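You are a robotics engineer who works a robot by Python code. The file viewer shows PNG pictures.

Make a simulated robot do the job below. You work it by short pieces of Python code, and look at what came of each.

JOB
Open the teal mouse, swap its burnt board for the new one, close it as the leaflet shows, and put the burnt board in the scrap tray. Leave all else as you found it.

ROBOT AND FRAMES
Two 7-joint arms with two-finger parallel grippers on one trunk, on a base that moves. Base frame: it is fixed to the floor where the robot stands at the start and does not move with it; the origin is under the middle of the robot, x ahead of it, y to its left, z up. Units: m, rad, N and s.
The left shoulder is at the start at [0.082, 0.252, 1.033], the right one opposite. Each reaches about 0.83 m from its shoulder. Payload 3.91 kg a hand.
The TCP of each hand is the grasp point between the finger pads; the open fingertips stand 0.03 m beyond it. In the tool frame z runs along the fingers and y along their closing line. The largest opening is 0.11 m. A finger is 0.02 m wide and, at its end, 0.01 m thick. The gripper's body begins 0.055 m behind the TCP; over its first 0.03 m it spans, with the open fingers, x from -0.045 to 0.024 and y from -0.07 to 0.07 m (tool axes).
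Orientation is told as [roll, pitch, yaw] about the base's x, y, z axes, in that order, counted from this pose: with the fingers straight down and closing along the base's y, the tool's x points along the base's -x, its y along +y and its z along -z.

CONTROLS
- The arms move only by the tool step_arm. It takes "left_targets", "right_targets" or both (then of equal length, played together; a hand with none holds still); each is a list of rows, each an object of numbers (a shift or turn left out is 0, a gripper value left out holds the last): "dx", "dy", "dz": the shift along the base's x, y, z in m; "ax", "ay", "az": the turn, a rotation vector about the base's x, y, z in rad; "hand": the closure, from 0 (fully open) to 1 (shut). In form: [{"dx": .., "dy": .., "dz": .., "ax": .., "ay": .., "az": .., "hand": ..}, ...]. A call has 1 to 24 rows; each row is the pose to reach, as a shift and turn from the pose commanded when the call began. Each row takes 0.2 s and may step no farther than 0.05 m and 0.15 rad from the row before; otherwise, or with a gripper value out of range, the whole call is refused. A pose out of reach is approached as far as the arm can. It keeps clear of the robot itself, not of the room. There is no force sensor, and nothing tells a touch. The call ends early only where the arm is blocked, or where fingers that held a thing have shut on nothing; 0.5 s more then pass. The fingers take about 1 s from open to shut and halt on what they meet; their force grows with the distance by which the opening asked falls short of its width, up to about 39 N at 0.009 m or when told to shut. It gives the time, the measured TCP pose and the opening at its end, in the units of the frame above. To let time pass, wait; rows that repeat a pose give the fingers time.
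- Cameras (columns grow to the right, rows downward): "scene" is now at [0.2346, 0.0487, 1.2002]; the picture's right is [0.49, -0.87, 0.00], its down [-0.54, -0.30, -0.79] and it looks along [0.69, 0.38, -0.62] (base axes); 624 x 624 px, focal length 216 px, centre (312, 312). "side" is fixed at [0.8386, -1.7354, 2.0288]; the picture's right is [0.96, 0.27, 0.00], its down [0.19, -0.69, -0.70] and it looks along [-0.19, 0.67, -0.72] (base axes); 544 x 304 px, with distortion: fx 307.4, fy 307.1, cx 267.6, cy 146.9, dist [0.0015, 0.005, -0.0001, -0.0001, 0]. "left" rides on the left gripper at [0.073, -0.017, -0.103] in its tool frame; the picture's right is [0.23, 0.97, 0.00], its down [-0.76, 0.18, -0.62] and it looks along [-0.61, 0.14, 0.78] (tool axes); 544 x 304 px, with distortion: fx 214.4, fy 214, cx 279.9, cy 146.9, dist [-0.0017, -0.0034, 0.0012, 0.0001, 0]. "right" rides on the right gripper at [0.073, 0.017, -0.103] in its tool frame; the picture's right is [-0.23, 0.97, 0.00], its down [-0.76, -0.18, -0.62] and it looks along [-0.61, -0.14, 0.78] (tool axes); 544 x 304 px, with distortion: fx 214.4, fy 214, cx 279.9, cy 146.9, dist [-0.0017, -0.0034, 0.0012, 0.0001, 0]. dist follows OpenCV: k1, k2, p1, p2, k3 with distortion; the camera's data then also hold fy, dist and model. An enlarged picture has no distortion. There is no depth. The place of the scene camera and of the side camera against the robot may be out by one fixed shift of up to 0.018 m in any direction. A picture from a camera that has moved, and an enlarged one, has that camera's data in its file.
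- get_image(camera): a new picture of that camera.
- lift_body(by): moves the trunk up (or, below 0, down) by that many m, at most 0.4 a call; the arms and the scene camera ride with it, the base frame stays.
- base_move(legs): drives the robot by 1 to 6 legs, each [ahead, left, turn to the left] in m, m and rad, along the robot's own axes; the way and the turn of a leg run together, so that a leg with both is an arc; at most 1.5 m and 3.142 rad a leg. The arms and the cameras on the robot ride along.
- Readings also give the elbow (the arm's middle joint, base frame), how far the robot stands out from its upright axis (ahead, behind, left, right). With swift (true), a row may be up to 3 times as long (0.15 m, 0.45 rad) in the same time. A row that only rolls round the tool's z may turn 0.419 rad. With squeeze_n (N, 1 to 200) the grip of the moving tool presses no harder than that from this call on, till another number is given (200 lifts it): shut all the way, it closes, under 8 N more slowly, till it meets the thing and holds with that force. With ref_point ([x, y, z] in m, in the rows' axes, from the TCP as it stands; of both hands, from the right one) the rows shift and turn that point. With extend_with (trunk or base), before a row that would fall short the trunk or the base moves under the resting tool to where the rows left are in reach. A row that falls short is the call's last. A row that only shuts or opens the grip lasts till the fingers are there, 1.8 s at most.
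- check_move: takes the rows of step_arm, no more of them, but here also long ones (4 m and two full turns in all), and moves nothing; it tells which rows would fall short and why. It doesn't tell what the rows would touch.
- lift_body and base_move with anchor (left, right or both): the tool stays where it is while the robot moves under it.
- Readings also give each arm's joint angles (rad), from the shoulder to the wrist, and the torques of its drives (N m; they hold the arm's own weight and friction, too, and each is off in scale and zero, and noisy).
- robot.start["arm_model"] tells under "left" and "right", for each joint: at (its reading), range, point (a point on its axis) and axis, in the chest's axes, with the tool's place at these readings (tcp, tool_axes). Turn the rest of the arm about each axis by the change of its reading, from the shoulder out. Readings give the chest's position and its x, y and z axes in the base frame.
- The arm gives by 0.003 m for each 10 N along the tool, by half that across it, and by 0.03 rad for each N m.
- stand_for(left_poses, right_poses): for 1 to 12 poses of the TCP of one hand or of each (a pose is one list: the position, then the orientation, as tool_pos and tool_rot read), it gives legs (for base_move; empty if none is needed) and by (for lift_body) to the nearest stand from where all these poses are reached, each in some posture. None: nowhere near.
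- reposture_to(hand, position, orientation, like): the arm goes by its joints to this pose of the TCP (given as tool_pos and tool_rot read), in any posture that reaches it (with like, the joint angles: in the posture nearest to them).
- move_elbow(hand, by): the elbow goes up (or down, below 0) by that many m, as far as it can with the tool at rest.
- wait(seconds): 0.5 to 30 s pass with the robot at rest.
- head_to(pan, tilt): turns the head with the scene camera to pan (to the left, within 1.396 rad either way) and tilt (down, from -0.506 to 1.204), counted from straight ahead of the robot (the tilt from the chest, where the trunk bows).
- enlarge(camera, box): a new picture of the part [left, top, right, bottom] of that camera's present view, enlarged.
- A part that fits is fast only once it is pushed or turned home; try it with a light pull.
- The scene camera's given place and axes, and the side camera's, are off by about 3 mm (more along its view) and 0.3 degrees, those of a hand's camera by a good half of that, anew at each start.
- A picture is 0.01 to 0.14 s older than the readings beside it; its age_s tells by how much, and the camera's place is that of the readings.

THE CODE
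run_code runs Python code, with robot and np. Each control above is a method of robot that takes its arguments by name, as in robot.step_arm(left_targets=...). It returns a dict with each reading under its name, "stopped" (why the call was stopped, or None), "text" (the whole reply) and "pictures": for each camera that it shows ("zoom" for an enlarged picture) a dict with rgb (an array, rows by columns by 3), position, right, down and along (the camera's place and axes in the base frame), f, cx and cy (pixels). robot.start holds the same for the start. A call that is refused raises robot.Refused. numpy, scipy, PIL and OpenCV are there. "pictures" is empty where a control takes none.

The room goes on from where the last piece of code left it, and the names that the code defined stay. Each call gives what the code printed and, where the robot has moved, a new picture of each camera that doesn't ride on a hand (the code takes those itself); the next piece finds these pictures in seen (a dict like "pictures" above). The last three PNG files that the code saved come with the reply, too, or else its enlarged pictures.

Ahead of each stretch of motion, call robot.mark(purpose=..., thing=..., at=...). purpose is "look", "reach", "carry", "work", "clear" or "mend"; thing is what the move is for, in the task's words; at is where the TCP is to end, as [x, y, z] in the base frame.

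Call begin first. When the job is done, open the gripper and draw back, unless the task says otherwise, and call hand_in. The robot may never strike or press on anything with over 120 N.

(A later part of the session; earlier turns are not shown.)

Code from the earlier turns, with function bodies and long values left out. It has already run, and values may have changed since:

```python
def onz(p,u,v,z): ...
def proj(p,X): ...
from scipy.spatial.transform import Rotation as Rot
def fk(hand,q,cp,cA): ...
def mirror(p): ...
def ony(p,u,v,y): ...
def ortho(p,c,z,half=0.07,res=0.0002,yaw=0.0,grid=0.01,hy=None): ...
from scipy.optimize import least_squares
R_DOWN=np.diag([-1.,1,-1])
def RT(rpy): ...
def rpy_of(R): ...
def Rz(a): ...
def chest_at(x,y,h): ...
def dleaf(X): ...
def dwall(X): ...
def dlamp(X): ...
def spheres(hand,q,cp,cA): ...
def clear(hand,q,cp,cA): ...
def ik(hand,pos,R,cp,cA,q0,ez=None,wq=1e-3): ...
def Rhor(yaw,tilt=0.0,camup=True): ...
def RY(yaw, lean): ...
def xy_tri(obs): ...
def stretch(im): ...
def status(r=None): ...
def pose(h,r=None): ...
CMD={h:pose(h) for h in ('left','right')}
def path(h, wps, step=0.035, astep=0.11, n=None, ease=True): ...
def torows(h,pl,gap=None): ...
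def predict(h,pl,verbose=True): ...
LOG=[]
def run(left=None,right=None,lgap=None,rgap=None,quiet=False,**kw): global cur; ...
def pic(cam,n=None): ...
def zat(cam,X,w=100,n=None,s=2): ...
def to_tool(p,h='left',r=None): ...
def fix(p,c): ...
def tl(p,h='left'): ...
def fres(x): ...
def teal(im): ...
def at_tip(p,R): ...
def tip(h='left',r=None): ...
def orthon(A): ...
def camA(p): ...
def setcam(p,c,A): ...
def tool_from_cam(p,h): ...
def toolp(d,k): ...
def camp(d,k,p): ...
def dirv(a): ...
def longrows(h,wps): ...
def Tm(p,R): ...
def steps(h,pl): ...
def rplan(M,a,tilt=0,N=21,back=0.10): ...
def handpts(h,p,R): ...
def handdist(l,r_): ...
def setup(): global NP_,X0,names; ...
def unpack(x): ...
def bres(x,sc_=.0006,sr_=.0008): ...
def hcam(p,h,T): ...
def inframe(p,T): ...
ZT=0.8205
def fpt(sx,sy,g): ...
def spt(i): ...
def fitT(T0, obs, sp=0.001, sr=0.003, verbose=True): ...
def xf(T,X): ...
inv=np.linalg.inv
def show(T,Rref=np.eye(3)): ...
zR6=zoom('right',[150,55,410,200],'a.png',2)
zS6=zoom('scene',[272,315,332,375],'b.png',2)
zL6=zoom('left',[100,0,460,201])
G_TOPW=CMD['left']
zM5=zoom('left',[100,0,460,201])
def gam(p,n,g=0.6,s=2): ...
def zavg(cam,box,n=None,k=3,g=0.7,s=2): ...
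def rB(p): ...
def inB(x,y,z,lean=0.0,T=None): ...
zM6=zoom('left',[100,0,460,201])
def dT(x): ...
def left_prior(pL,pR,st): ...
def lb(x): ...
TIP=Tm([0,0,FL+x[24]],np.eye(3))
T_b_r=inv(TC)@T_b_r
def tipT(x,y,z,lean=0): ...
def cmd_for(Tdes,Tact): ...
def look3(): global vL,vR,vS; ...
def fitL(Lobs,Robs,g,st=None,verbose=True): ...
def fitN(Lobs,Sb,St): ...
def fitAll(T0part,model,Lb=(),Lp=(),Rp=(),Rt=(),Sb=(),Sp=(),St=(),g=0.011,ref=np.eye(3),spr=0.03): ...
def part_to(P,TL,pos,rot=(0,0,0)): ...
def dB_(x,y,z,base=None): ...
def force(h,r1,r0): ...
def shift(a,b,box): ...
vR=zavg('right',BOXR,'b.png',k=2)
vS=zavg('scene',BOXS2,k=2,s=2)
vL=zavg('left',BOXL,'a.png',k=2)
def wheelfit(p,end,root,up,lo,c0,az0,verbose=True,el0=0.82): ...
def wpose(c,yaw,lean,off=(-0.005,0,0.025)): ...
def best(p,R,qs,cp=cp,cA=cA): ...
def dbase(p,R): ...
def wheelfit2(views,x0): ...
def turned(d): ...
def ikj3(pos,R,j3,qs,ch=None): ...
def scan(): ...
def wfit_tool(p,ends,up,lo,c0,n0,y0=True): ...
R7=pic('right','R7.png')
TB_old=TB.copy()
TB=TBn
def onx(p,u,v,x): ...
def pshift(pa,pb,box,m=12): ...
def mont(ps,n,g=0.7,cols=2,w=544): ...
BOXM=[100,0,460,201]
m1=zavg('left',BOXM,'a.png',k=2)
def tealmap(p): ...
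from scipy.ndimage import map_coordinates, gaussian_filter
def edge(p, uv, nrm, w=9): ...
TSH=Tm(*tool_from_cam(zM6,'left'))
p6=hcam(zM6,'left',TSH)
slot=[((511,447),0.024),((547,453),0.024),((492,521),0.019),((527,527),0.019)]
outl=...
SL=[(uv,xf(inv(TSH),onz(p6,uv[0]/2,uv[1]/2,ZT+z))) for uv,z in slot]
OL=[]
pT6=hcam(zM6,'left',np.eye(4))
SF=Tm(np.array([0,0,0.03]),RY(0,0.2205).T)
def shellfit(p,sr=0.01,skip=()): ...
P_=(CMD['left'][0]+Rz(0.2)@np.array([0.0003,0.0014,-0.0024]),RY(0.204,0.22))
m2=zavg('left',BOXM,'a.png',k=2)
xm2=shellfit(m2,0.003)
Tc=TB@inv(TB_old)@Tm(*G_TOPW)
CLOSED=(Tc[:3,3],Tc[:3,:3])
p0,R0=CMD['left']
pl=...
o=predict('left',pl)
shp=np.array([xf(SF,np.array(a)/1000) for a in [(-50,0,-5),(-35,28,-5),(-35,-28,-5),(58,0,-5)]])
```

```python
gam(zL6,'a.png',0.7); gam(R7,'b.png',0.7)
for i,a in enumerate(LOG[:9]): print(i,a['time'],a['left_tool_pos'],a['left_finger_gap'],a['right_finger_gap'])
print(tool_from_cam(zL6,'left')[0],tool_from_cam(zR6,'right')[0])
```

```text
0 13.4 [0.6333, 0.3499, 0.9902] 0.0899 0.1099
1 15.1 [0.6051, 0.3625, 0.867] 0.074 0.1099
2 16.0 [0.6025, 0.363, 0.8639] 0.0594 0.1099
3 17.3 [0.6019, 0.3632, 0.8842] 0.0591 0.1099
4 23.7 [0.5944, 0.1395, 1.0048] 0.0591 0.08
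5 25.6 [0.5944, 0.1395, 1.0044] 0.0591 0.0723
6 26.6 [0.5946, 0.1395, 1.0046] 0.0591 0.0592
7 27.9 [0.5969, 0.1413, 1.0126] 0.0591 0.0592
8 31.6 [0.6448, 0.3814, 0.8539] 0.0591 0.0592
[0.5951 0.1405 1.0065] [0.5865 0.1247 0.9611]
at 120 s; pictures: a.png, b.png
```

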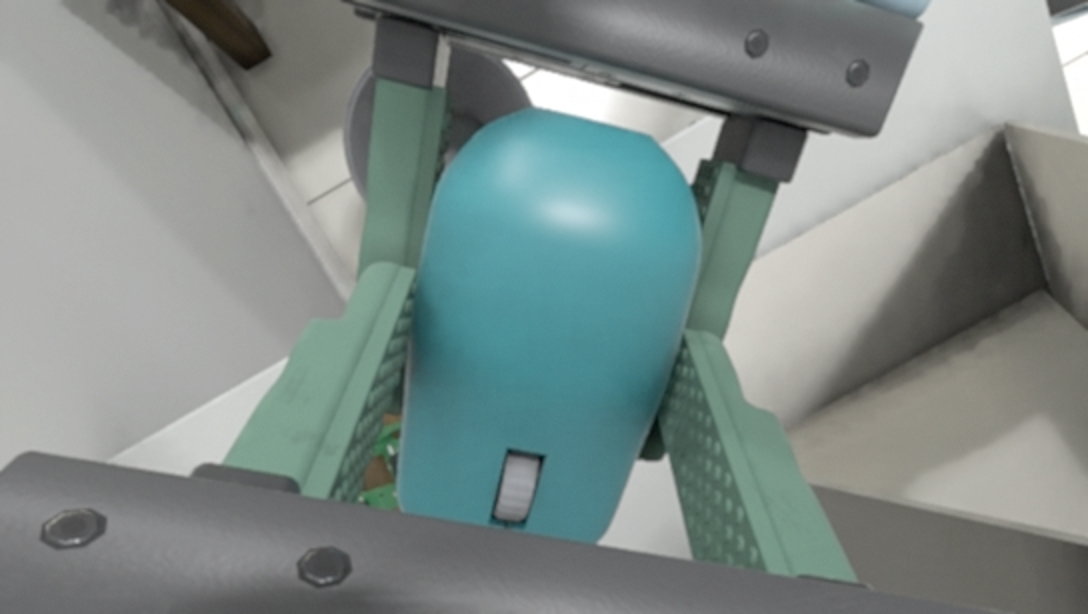

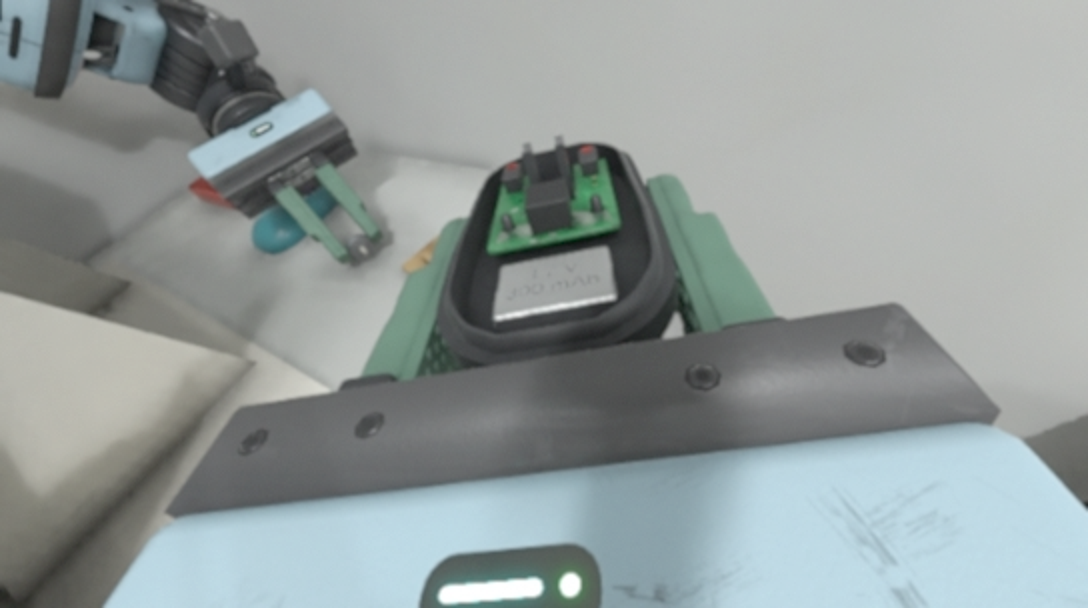

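```python
def frame(pl_,pr_,ps_,st,obs):
    T0=left_prior(pl_,pr_,st); t,R=tool_from_cam(pr_,'right'); Tb=Tm(t,R)@inv(T_b_r)
    return dict(L=pl_,R=rB(pr_),S=inframe(fix(ps_,'scene'),Tb),T0=T0,obs=obs)
F0=frame(zL6,zR6,zS6,LOG[6],[('L','s1',756,43),('L','s2',857,73),('S','s2',597,1003),('S','s1',724,913),('S','s-1',1016,706),('R','s-1',842,561),
  ('L','kRo',372,77),('L','kRi',431,87),('L','kLo',792,181),('L','kLi',741,165),
  ('R','tR',772,216),('S','tR',795,534),('L','tR',415,269),('S','tL',433,773),('L','tL',686,330),
  ('L','rR',509,449),('L','rL',545,456),('L','fR',490,524),('L','fL',526,530),('S','fL',341,463),('S','rL',428,495),('S','rR',479,462),('S','fR',390,433),('L','bR',538,108),('L','bL',651,136)])
F1=frame(vL,vR,vS,LOG[-1],[('L','s1',697,68),('L','s2',779,92),('L','s-1',484,7),('S','s2',594,995),('S','s1',722,905),('S','s-1',1013,699),
  ('L','kRo',388,92),('L','kRi',436,100),('L','kLo',733,180),('L','kLi',693,169),
  ('R','tR',702,131),('S','tR',757,349),('S','tL',382,583),
  ('L','rR',507,450),('L','rL',544,456),('L','fR',488,523),('L','fL',524,529),('S','fL',289,283),('S','rL',380,309),('S','rR',432,277),('S','fR',339,254),('L','bR',537,110),('L','bL',649,139),('R','bL',272,426),('R','bR',558,365)])
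sB=sorted([xf(T_b_r,spt(i)) for i in (-2,-1,1,2)],key=lambda a:a[1])
PTS={'s-1':('B',sB[1]),'s1':('B',sB[2]),'s2':('B',sB[3]),'s-2':('B',sB[0])}
pL0=hcam(zL6,'left',F0['T0'])
for k,u,v in (('kRo',372,77),('kRi',431,87),('kLo',792,181),('kLi',741,165)): PTS[k]=('B',onz(pL0,u/2,v/2,0.008))
PTS['tR']=('T',fpt(1,-1,0.0592)); PTS['tL']=('T',fpt(1,1,0.0592))
for k,(uv,X) in zip(('rR','rL','fR','fL'),SL): PTS[k]=('M',X)
for k,u,v in (('bR',541,108),('bL',652,136)): PTS[k]=('M',xf(inv(TSH),onz(p6,u/2,v/2,ZT+0.001)))
def BA(Fs,verbose=True):
    ks=list(PTS); nF=len(Fs)
    def un(x):
        Ts=[F['T0']@dT(x[9*i:9*i+6]) for i,F in enumerate(Fs)]; D=SF@dT(x[9*nF:9*nF+6])@inv(SF)
        P={k:PTS[k][1]+x[9*nF+6+3*j:9*nF+9+3*j] for j,k in enumerate(ks)}; return Ts,D,P
    def f(x):
        Ts,D,P=un(x); e=[]
        for i,F in enumerate(Fs):
            cam={'L':hcam(F['L'],'left',Ts[i]),'R':F['R'],'S':{**F['S'],'position':F['S']['position']+x[9*i+6:9*i+9]}}
            for c,k,u,v in F['obs']:
                kind=PTS[k][0]; X=P[k] if kind=='B' else xf(Ts[i]@(D if (kind=='M' and i) else np.eye(4)),P[k])
                e+=list((proj(cam[c],X)[0]*2-[u,v])/(2.5 if k in('bR','bL') else 1.2))
        sg=np.r_[np.tile([.0015]*3+[.003]*3+[.0015]*3,nF),[.001]*3,[.008]*3,np.full(3*len(ks),.002)]
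        return np.r_[e,x/sg]
    s=least_squares(f,np.zeros(9*nF+6+3*len(ks)),x_scale=1e-3,method='lm'); Ts,D,P=un(s.x)
    no=2*sum(len(F['obs']) for F in Fs); print('rms',s.fun[:no].std().round(2),'last',s.fun[no-2*len(Fs[-1]['obs']):no].round(1))
    S0=Ts[0]@SF; S1=Ts[-1]@D@SF; d=(S1[:3,3]-S0[:3,3])*1000; rv=Rot.from_matrix(S1[:3,:3]@S0[:3,:3].T).as_rotvec()*1000
    print('ref tip',show(Ts[0]@TIP,R_DOWN),'\nnow tip',show(Ts[-1]@TIP,R_DOWN),'\nin-hand',(s.x[9*nF:9*nF+6]*1000).round(2),'\nshell off closed: mm',d.round(2),'mrad',rv.round(1))
    return d,rv,P,Ts,D
d_,rv_,P__,Ts_,D_=BA([F0,F1])
print({k:(xf(Ts_[0],v)*1000).round(1) for k,v in P__.items() if PTS[k][0]!='B'})
```

```text
rms 1.27 last [ 1.5  1.2  1.1  1.2 -2.5  2.4  0.8 -0.1  0.8 -0.1  2.  -1.6  0.6 -0.5
  0.5 -0.2  0.2 -0.2 -0.9 -1.5  2.7 -1.3 -4.4  1.8  0.3  0.6  0.1 -0.2
  0.2  1.1  0.2 -0.2  0.  -0.5 -0.2 -0.2  0.5  0.3 -0.  -0.2  0.1 -0.3
 -1.8 -0.2  0.2 -0.4  0.4 -0.  -1.1  0.3]
ref tip pos mm [-5.23 -0.04 11.7 ] rot mrad [ -5.1 218.7 -13.1] 
now tip pos mm [-6.98  2.38 44.51] rot mrad [ -1.8 216.6  -2.2] 
in-hand [ 0.4  -0.43 -0.67  0.55  5.25  2.42] 
shell off closed: mm [-1.35  1.99 32.14] mrad [ 5.1  3.2 12.9]
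{'tR': array([-17.1, -31. ,  15.5]), 'tL': array([-14.3,  31.6,  12.8]), 'rR': array([15.9, -3.7, 29.4]), 'rL': array([16.6,  4.9, 28.4]), 'fR': array([39.2, -4.1, 23.6]), 'fL': array([39.2,  4.8, 23.5]), 'bR': array([-51.2, -11.3,   8.7]), 'bL': array([-51.2,  13.7,   8.5])}
at 120 s; pictures: none, as the robot has not moved
```

```python
def shell_move(d,rv,base=None):
    p0,R0=base or CMD['left']; tip=p0+R0[:,2]*0.03; Rb=TB[:3,:3]
    R=Rot.from_rotvec(Rb@np.array(rv)/1000).as_matrix()@R0; return (tip+Rb@np.array(d)/1000-R[:,2]*0.03,R)
FREE=[LOG[-1]]
P_=shell_move([1.2,-1.8,-23],[-4,2,-11])
robot.mark(purpose='carry',thing='teal mouse top shell',at=[float(a) for a in CLOSED[0]])
r=run(left=path('left',[shell_move([1.0,-1.5,-11],[-3,2,-9]),P_],n=3))
BOXR=[150,40,410,185]
look3(); print('tip',show(left_prior(vL,vR,LOG[-1])@TIP,R_DOWN),force('left',LOG[-1],FREE),force('right',LOG[-1],FREE))
```

```text
left pos [0.5986 0.1404 1.0146] err mm [ 0.6 -0.5  0.4] rot [0.001, 0.418, 0.947] rerr [0.004 0.003 0.006] gap 0.0592 
   q [1.66, 0.984, -1.731, 1.555, -1.166, 1.297, -1.424] elbow [0.4248, 0.4157, 1.2476] clear [0.059 0.093 0.453] 
   tau [22.86, 0.59, 9.09, -1.39, 0.34, -0.13, -0.21] chest [0.0585, -0.0093, 1.261]
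["left joints allow a turn about the tool's z of: [1.571, -4.712]"]
tip pos mm [-5.83 -0.81 24.21] rot mrad [ -2.1 218.1  -8.8] [-0.7 -0.3 -1.1] [-1.6  0.2  0.5]
at 121 s; pictures: scene, side, a.png, b.png, c.png
```

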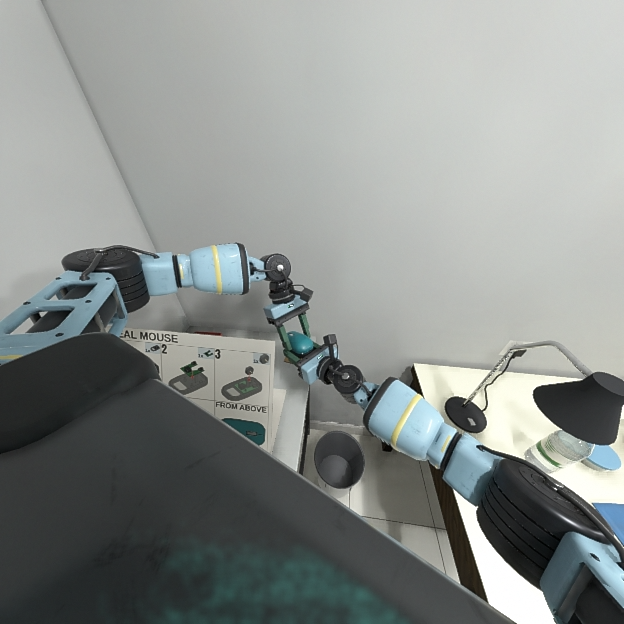

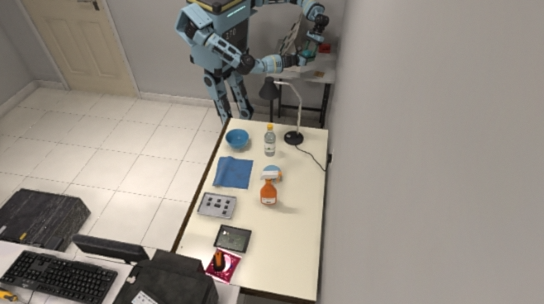

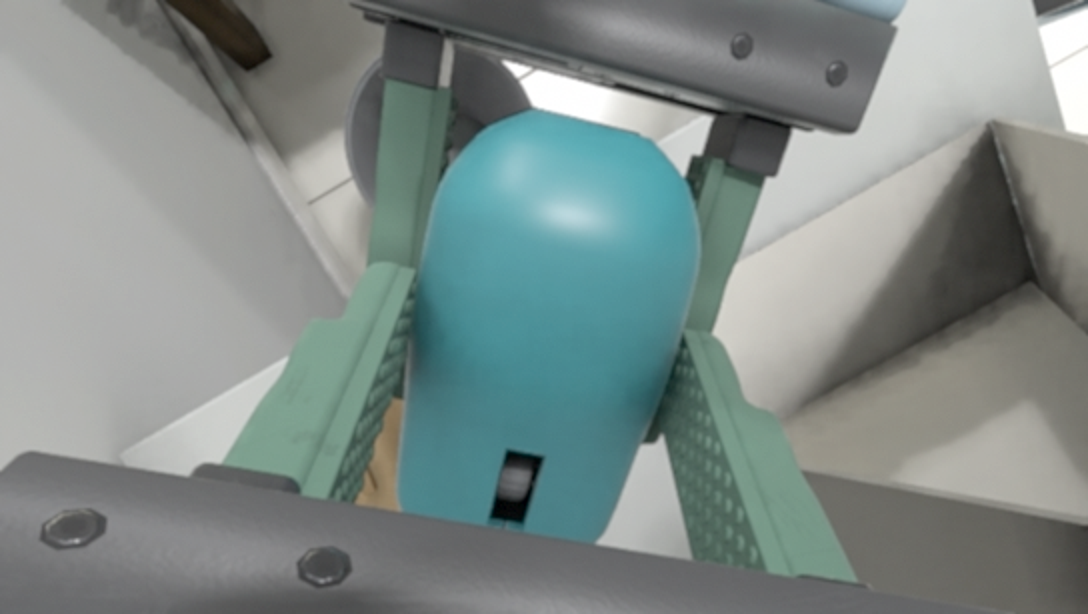

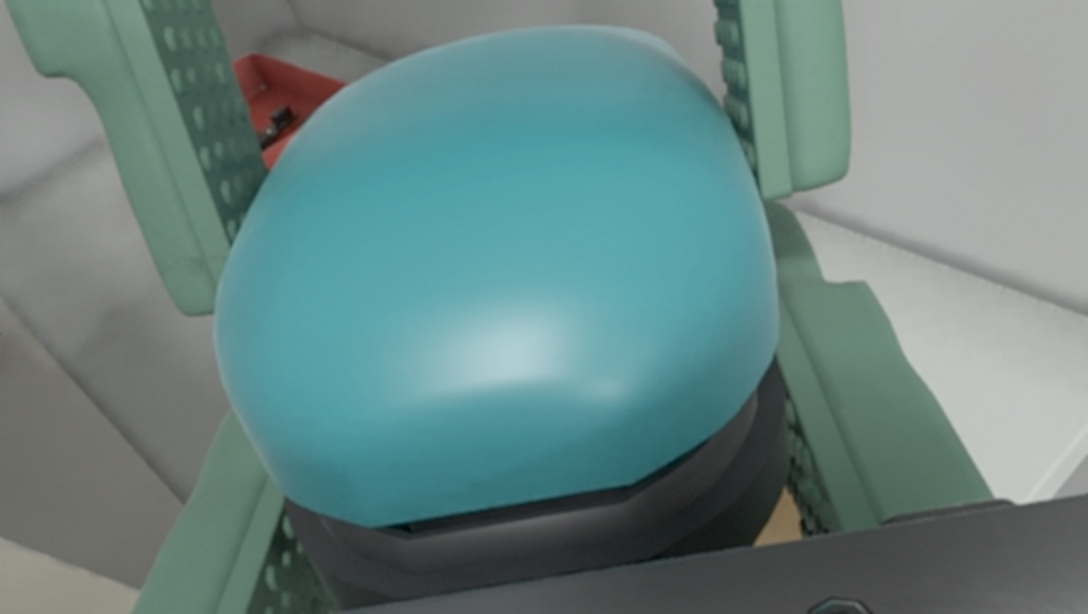

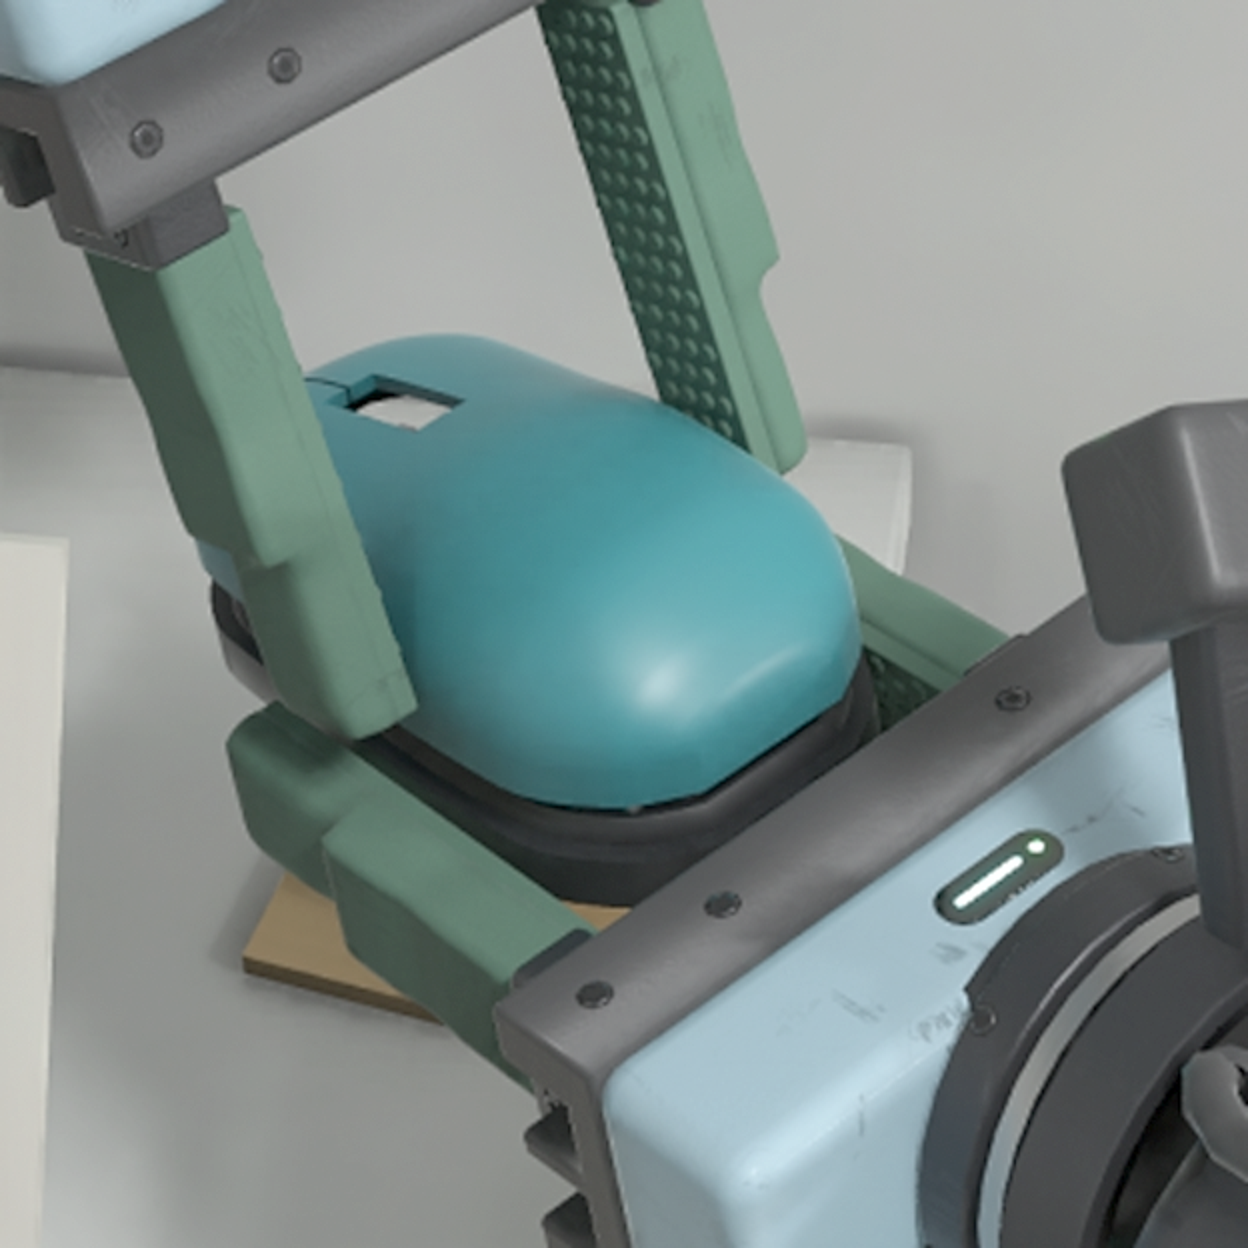

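```python
PTS['l2']=('T',spt(2)); PTS['l1']=('T',spt(1))
F0['obs']+=[('S','l2',162,216),('S','l1',299,140)]
F0['obs']=[o for o in F0['obs'] if o[:2]!=('S','tR')]; F1['obs']=[o for o in F1['obs'] if o[:2]!=('S','tR')]
F2=frame(vL,vR,vS,LOG[-1],[('L','s1',741,45),('L','s2',836,73),('S','s2',594,995),('S','s1',722,905),('S','s-1',1013,699),
  ('L','kRo',384,78),('L','kRi',437,87),('L','kLo',775,176),('L','kLi',727,163),
  ('R','tR',766,199),('S','tL',416,709),('S','l2',146,139),('S','l1',284,64),
  ('L','rR',507,450),('L','rL',544,456),('L','fR',488,523),('L','fL',524,529),('S','fL',325,403),('S','rL',416,431),('S','rR',466,400),('S','fR',374,374),('L','bR',537,110),('L','bL',649,139),('R','bL',372,527),('R','bR',632,484)])
d_,rv_,P__,Ts_,D_=BA([F0,F1,F2])
sl1=zavg('left',[245,140,297,180],'a.png',k=2)
```

```text
rms 0.6 last [ 0.4  1.1  0.1  0.9  0.6  0.2  0.4  0.2 -0.2  0.5 -1.7 -0.  -0.3  0.1
  0.9  0.1  1.4 -0.4 -0.2  0.8 -0.2 -1.3 -0.2 -0.  -0.   0.2 -0.2 -0.6
  0.   0.6  0.1 -0.2 -0.  -0.4  0.3 -0.4 -0.4  1.  -0.6  0.1  0.4 -0.5
 -1.2 -0.3 -0.8 -0.4 -1.1 -0.3  0.9 -1.1]
ref tip pos mm [-6.67 -0.26 12.92] rot mrad [ -4.8 218.6 -11. ] 
now tip pos mm [-6.18 -0.35 22.6 ] rot mrad [ -2.4 217.4 -10.3] 
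in-hand [ 0.41 -0.45 -0.74  1.75  3.    4.43] 
shell off closed: mm [ 0.91 -0.54  8.94] mrad [4.3 1.8 4.8]
at 121 s; pictures: a.png
```

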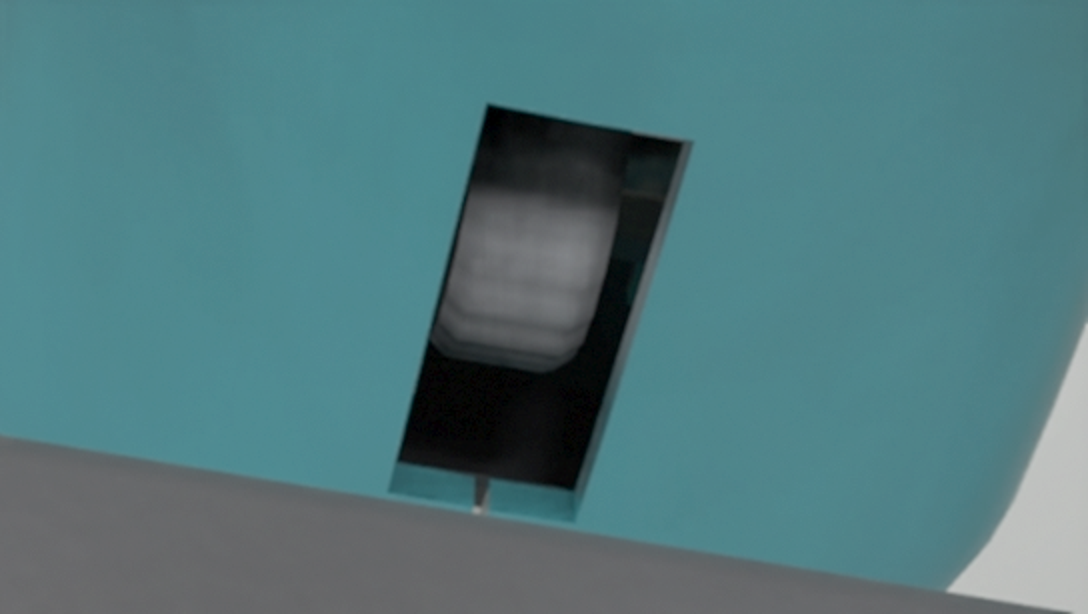

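```python
FREE=LOG[-2:]
SEAT2=shell_move([-0.7,0.35,-9],[-3,2,-3])
robot.mark(purpose='carry',thing='teal mouse top shell',at=[float(a) for a in SEAT2[0]])
r=run(left=[shell_move([-0.7,0.35,z_],[-3,2,-3]) for z_ in (-2,-5,-7.5)]+[SEAT2])
BOXR=[150,55,410,200]
look3(); print('tip',show(left_prior(vL,vR,LOG[-1])@TIP,R_DOWN),force('left',LOG[-1],FREE),force('right',LOG[-1],FREE))
```

```text
left pos [0.5973 0.1391 1.0053] err mm [ 1.1 -0.1 -0.2] rot [-0.004, 0.426, 0.933] rerr [-0.001  0.005 -0.004] gap 0.0592 
   q [1.641, 0.983, -1.73, 1.553, -1.168, 1.279, -1.44] elbow [0.4267, 0.4154, 1.2438] clear [0.058 0.094 0.453] 
   tau [21.68, 0.13, 8.75, -1.57, 0.28, -0.08, -0.27] chest [0.0584, -0.0093, 1.261]
["left joints allow a turn about the tool's z of: [1.571, -4.712]"]
tip pos mm [-6.69  0.22 15.76] rot mrad [ -4.  224.5 -18.5] [-0.3 -0.3  0.9] [-0.3 -0.1 -1.1]
at 122 s; pictures: scene, side, a.png, b.png, c.png
```

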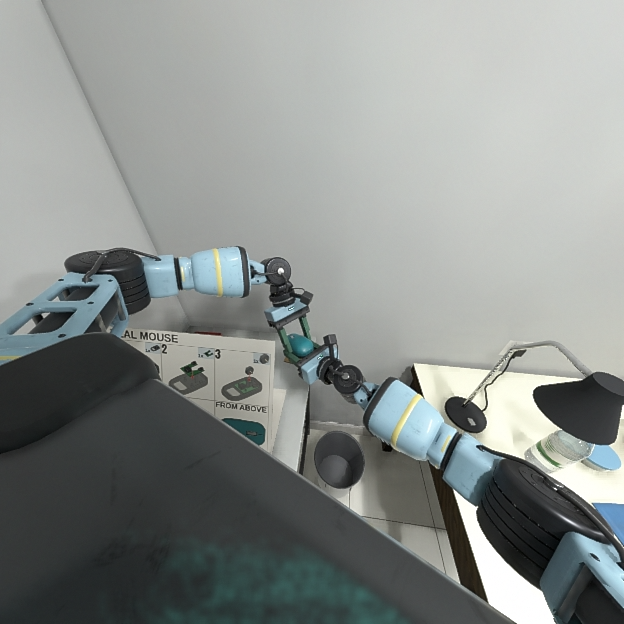

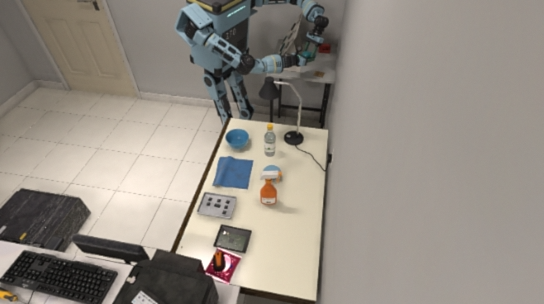

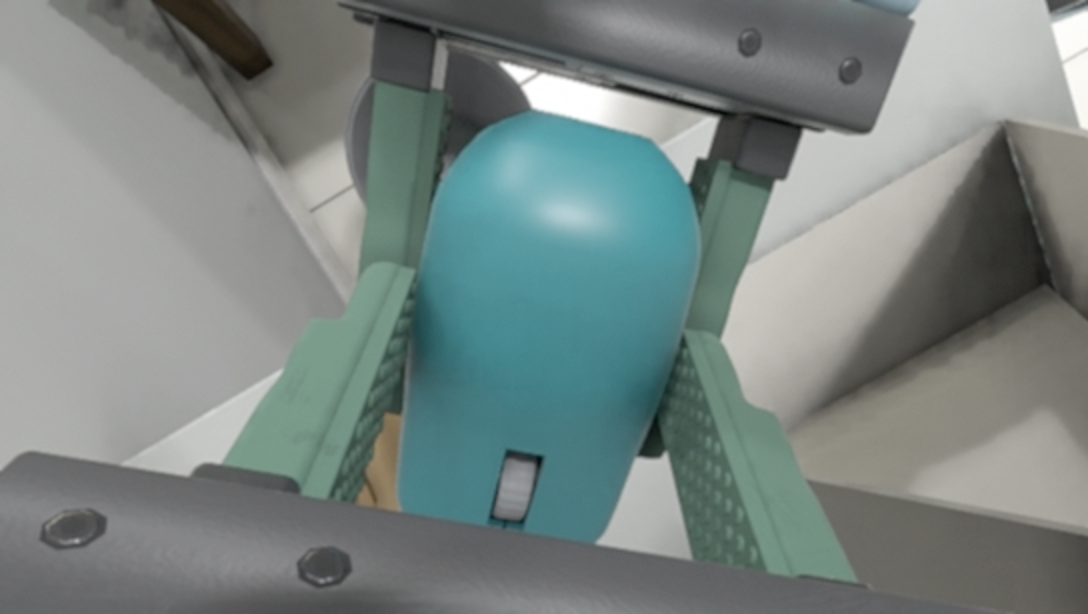

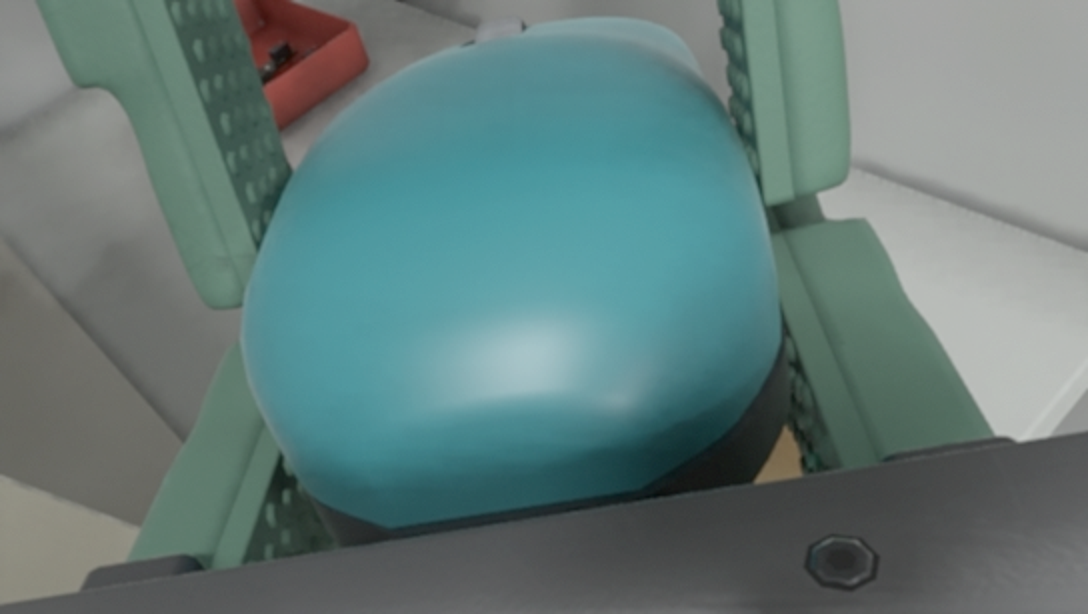

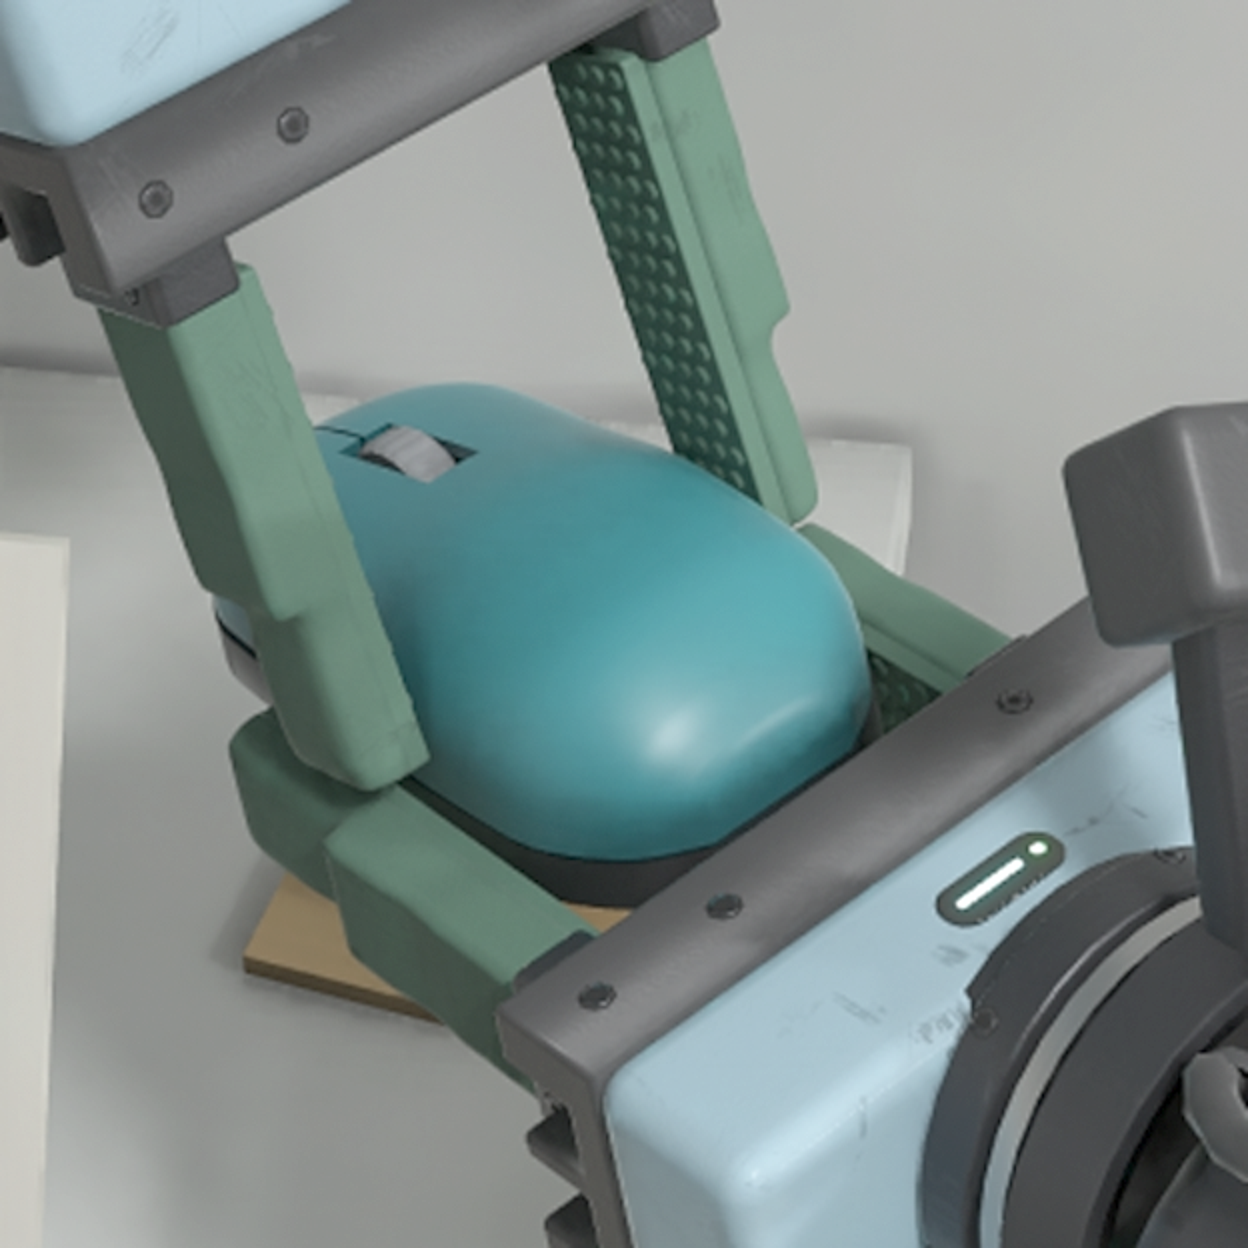

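```python
c0L,c0R,c0S=vL,vR,vS
P_=shell_move([0,0,-8],[0,0,2],SEAT2)
robot.mark(purpose='work',thing='teal mouse top shell',at=[float(a) for a in P_[0]])
r=run(left=path('left',[P_],n=3))
look3(); print('tip',show(left_prior(vL,vR,LOG[-1])@TIP,R_DOWN),force('left',LOG[-1],FREE),force('right',LOG[-1],FREE))
RE=[((590,24),(0,-1)),((400,78),(-0.5,-0.86)),((250,340),(-1,0)),((360,529),(-0.35,0.94)),((690,478),(0.5,0.86)),((760,415),(0.85,0.5))]
def redges(p): return np.round([edge(p,uv,np.array(n_,float),14)-edge(zR6,uv,np.array(n_,float),14) for uv,n_ in RE],1)
print(redges(c0R),redges(vR))
```

```text
left pos [0.5962 0.1374 1.0019] err mm [ 1.  -0.5  4.2] rot [-0.006, 0.428, 0.935] rerr [-0.004  0.005 -0.003] gap 0.0592 
   q [1.632, 0.979, -1.728, 1.552, -1.169, 1.274, -1.442] elbow [0.4266, 0.4118, 1.2401] clear [0.058 0.094 0.451] 
   tau [16.46, -0.62, 5.26, -1.54, -0.33, -0.3, -0.21] chest [0.0583, -0.0092, 1.261]
["left joints allow a turn about the tool's z of: [1.571, -4.712]"]
tip pos mm [-8.    1.13 13.46] rot mrad [ -4.  224.2 -16.9] [-0.6  1.1 12.3] [  1.1  -3.  -14.4]
[  6.5   5.    8.2  -8.   -2.8 -10. ] [-2.  -2.8  4.8 -1.  -3.8 -6. ]
at 123 s; pictures: scene, side, a.png, b.png, c.png
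```

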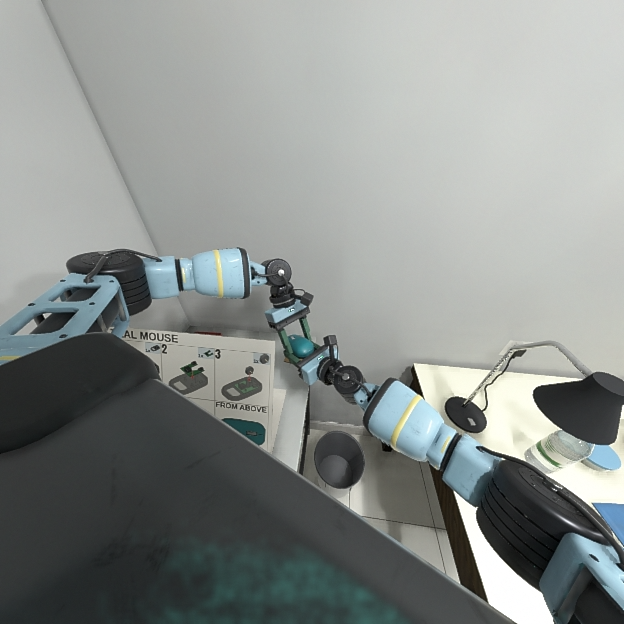

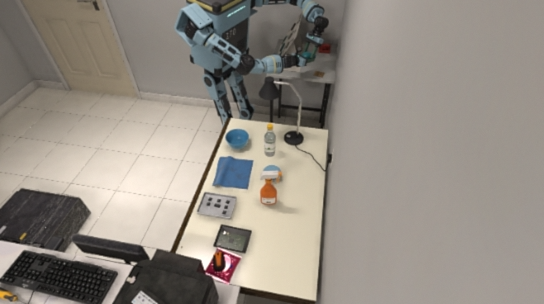

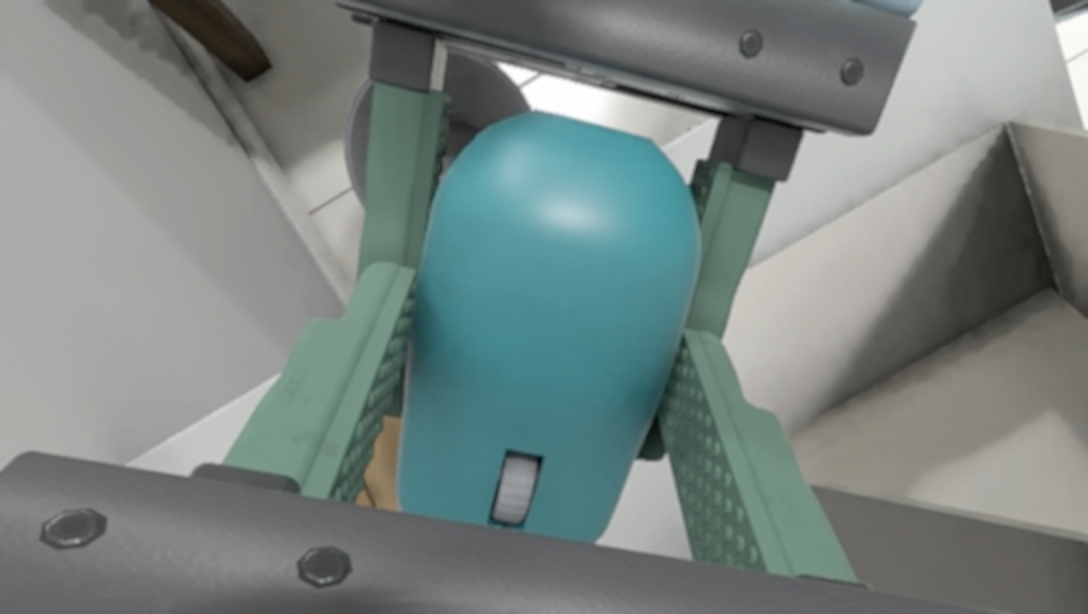

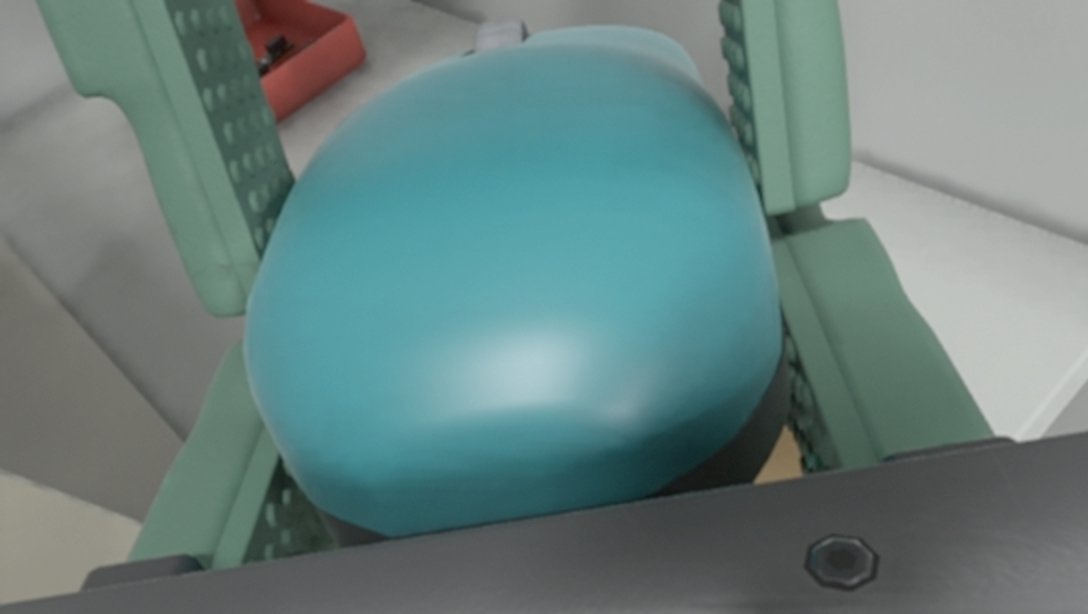

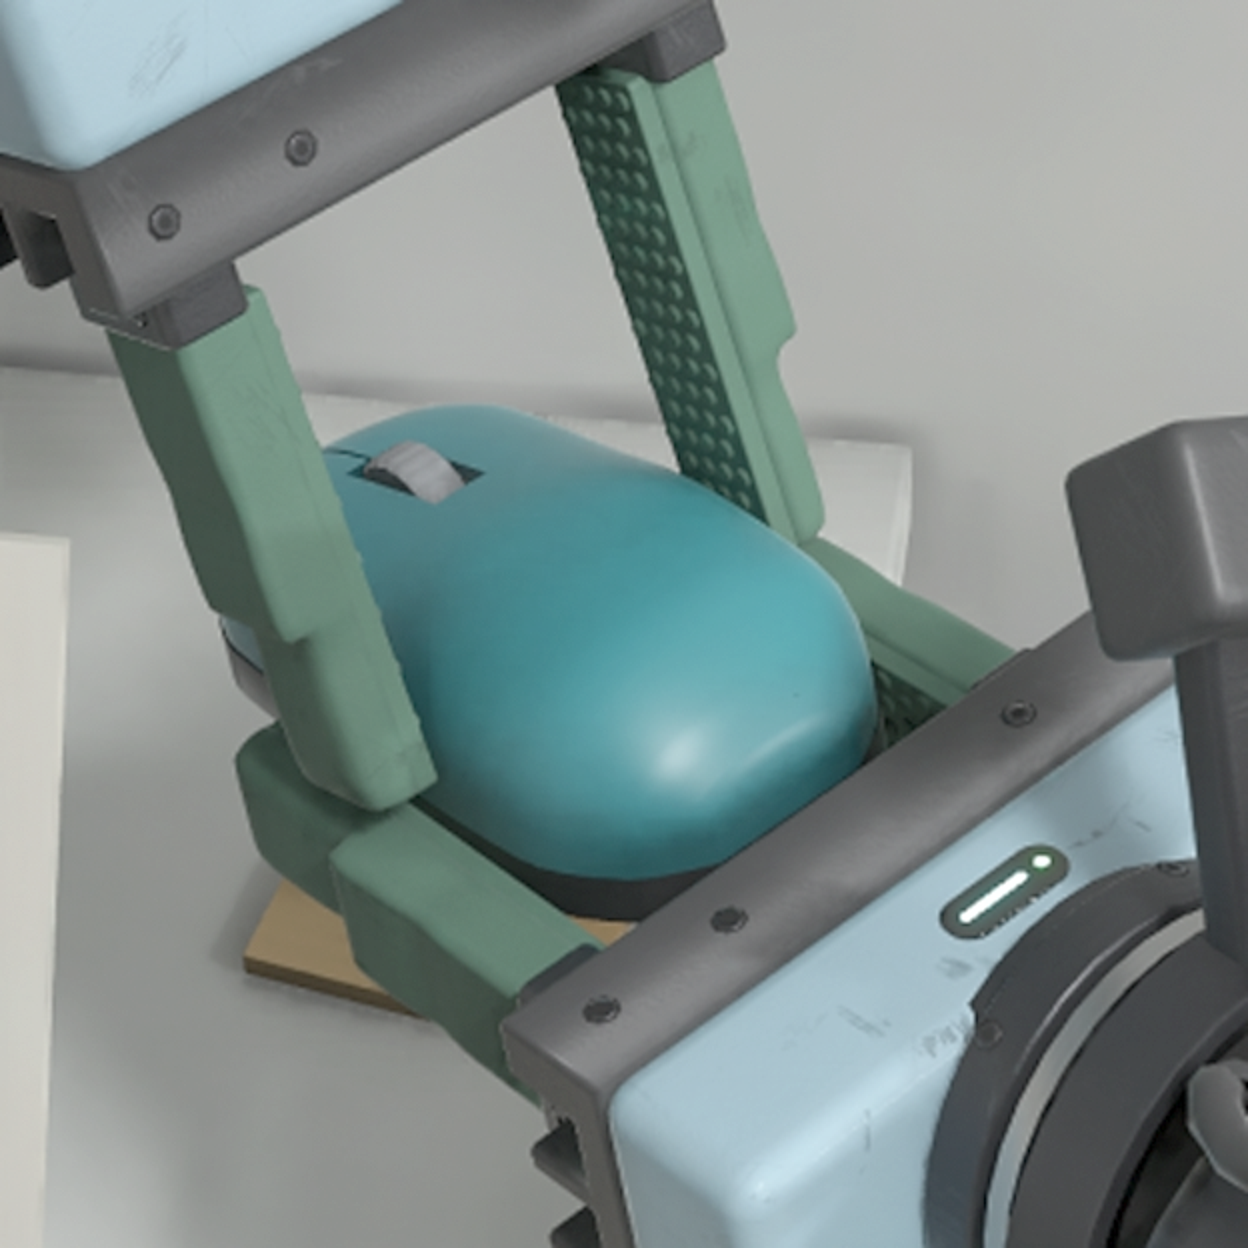

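```python
c1L,c1R,c1S=vL,vR,vS
P_=shell_move([0,0,2.0],[0,0,2],SEAT2)
robot.mark(purpose='work',thing='teal mouse top shell',at=[float(a) for a in P_[0]])
r=run(left=[shell_move([0,0,z_],[0,0,2],SEAT2) for z_ in (-4,-0.5,1.2)]+[P_])
look3(); print('tip',show(left_prior(vL,vR,LOG[-1])@TIP,R_DOWN),force('left',LOG[-1],FREE),force('right',LOG[-1],FREE))
print(redges(c1R),redges(vR),[a['right_tool_pos'] for a in LOG[-4:]])
```

```text
left pos [0.5968 0.1388 1.008 ] err mm [ 0.4 -0.7  0.5] rot [-0.004, 0.425, 0.937] rerr [-0.001  0.004 -0.002] gap 0.0592 
   q [1.641, 0.984, -1.726, 1.559, -1.171, 1.285, -1.435] elbow [0.4249, 0.414, 1.2436] clear [0.057 0.095 0.453] 
   tau [23.58, 0.24, 9.57, -0.94, 0.42, -0.1, -0.23] chest [0.0584, -0.0092, 1.261]
["left joints allow a turn about the tool's z of: [1.571, -4.712]"]
tip pos mm [-7.36  0.   13.96] rot mrad [ -3.8 226.6 -16.7] [-0.  -0.3 -1.7] [ 2.1 -0.1  0.4]
[-2.  -2.8  4.8 -1.  -3.8 -6. ] [-2.2 -2.8  5.2 -1.  -4.8 -6. ] [[0.5868, 0.1262, 0.9606], [0.5869, 0.126, 0.9601], [0.5881, 0.1253, 0.9588], [0.5872, 0.127, 0.9645]]
at 124 s; pictures: scene, side, a.png, b.png, c.png
```

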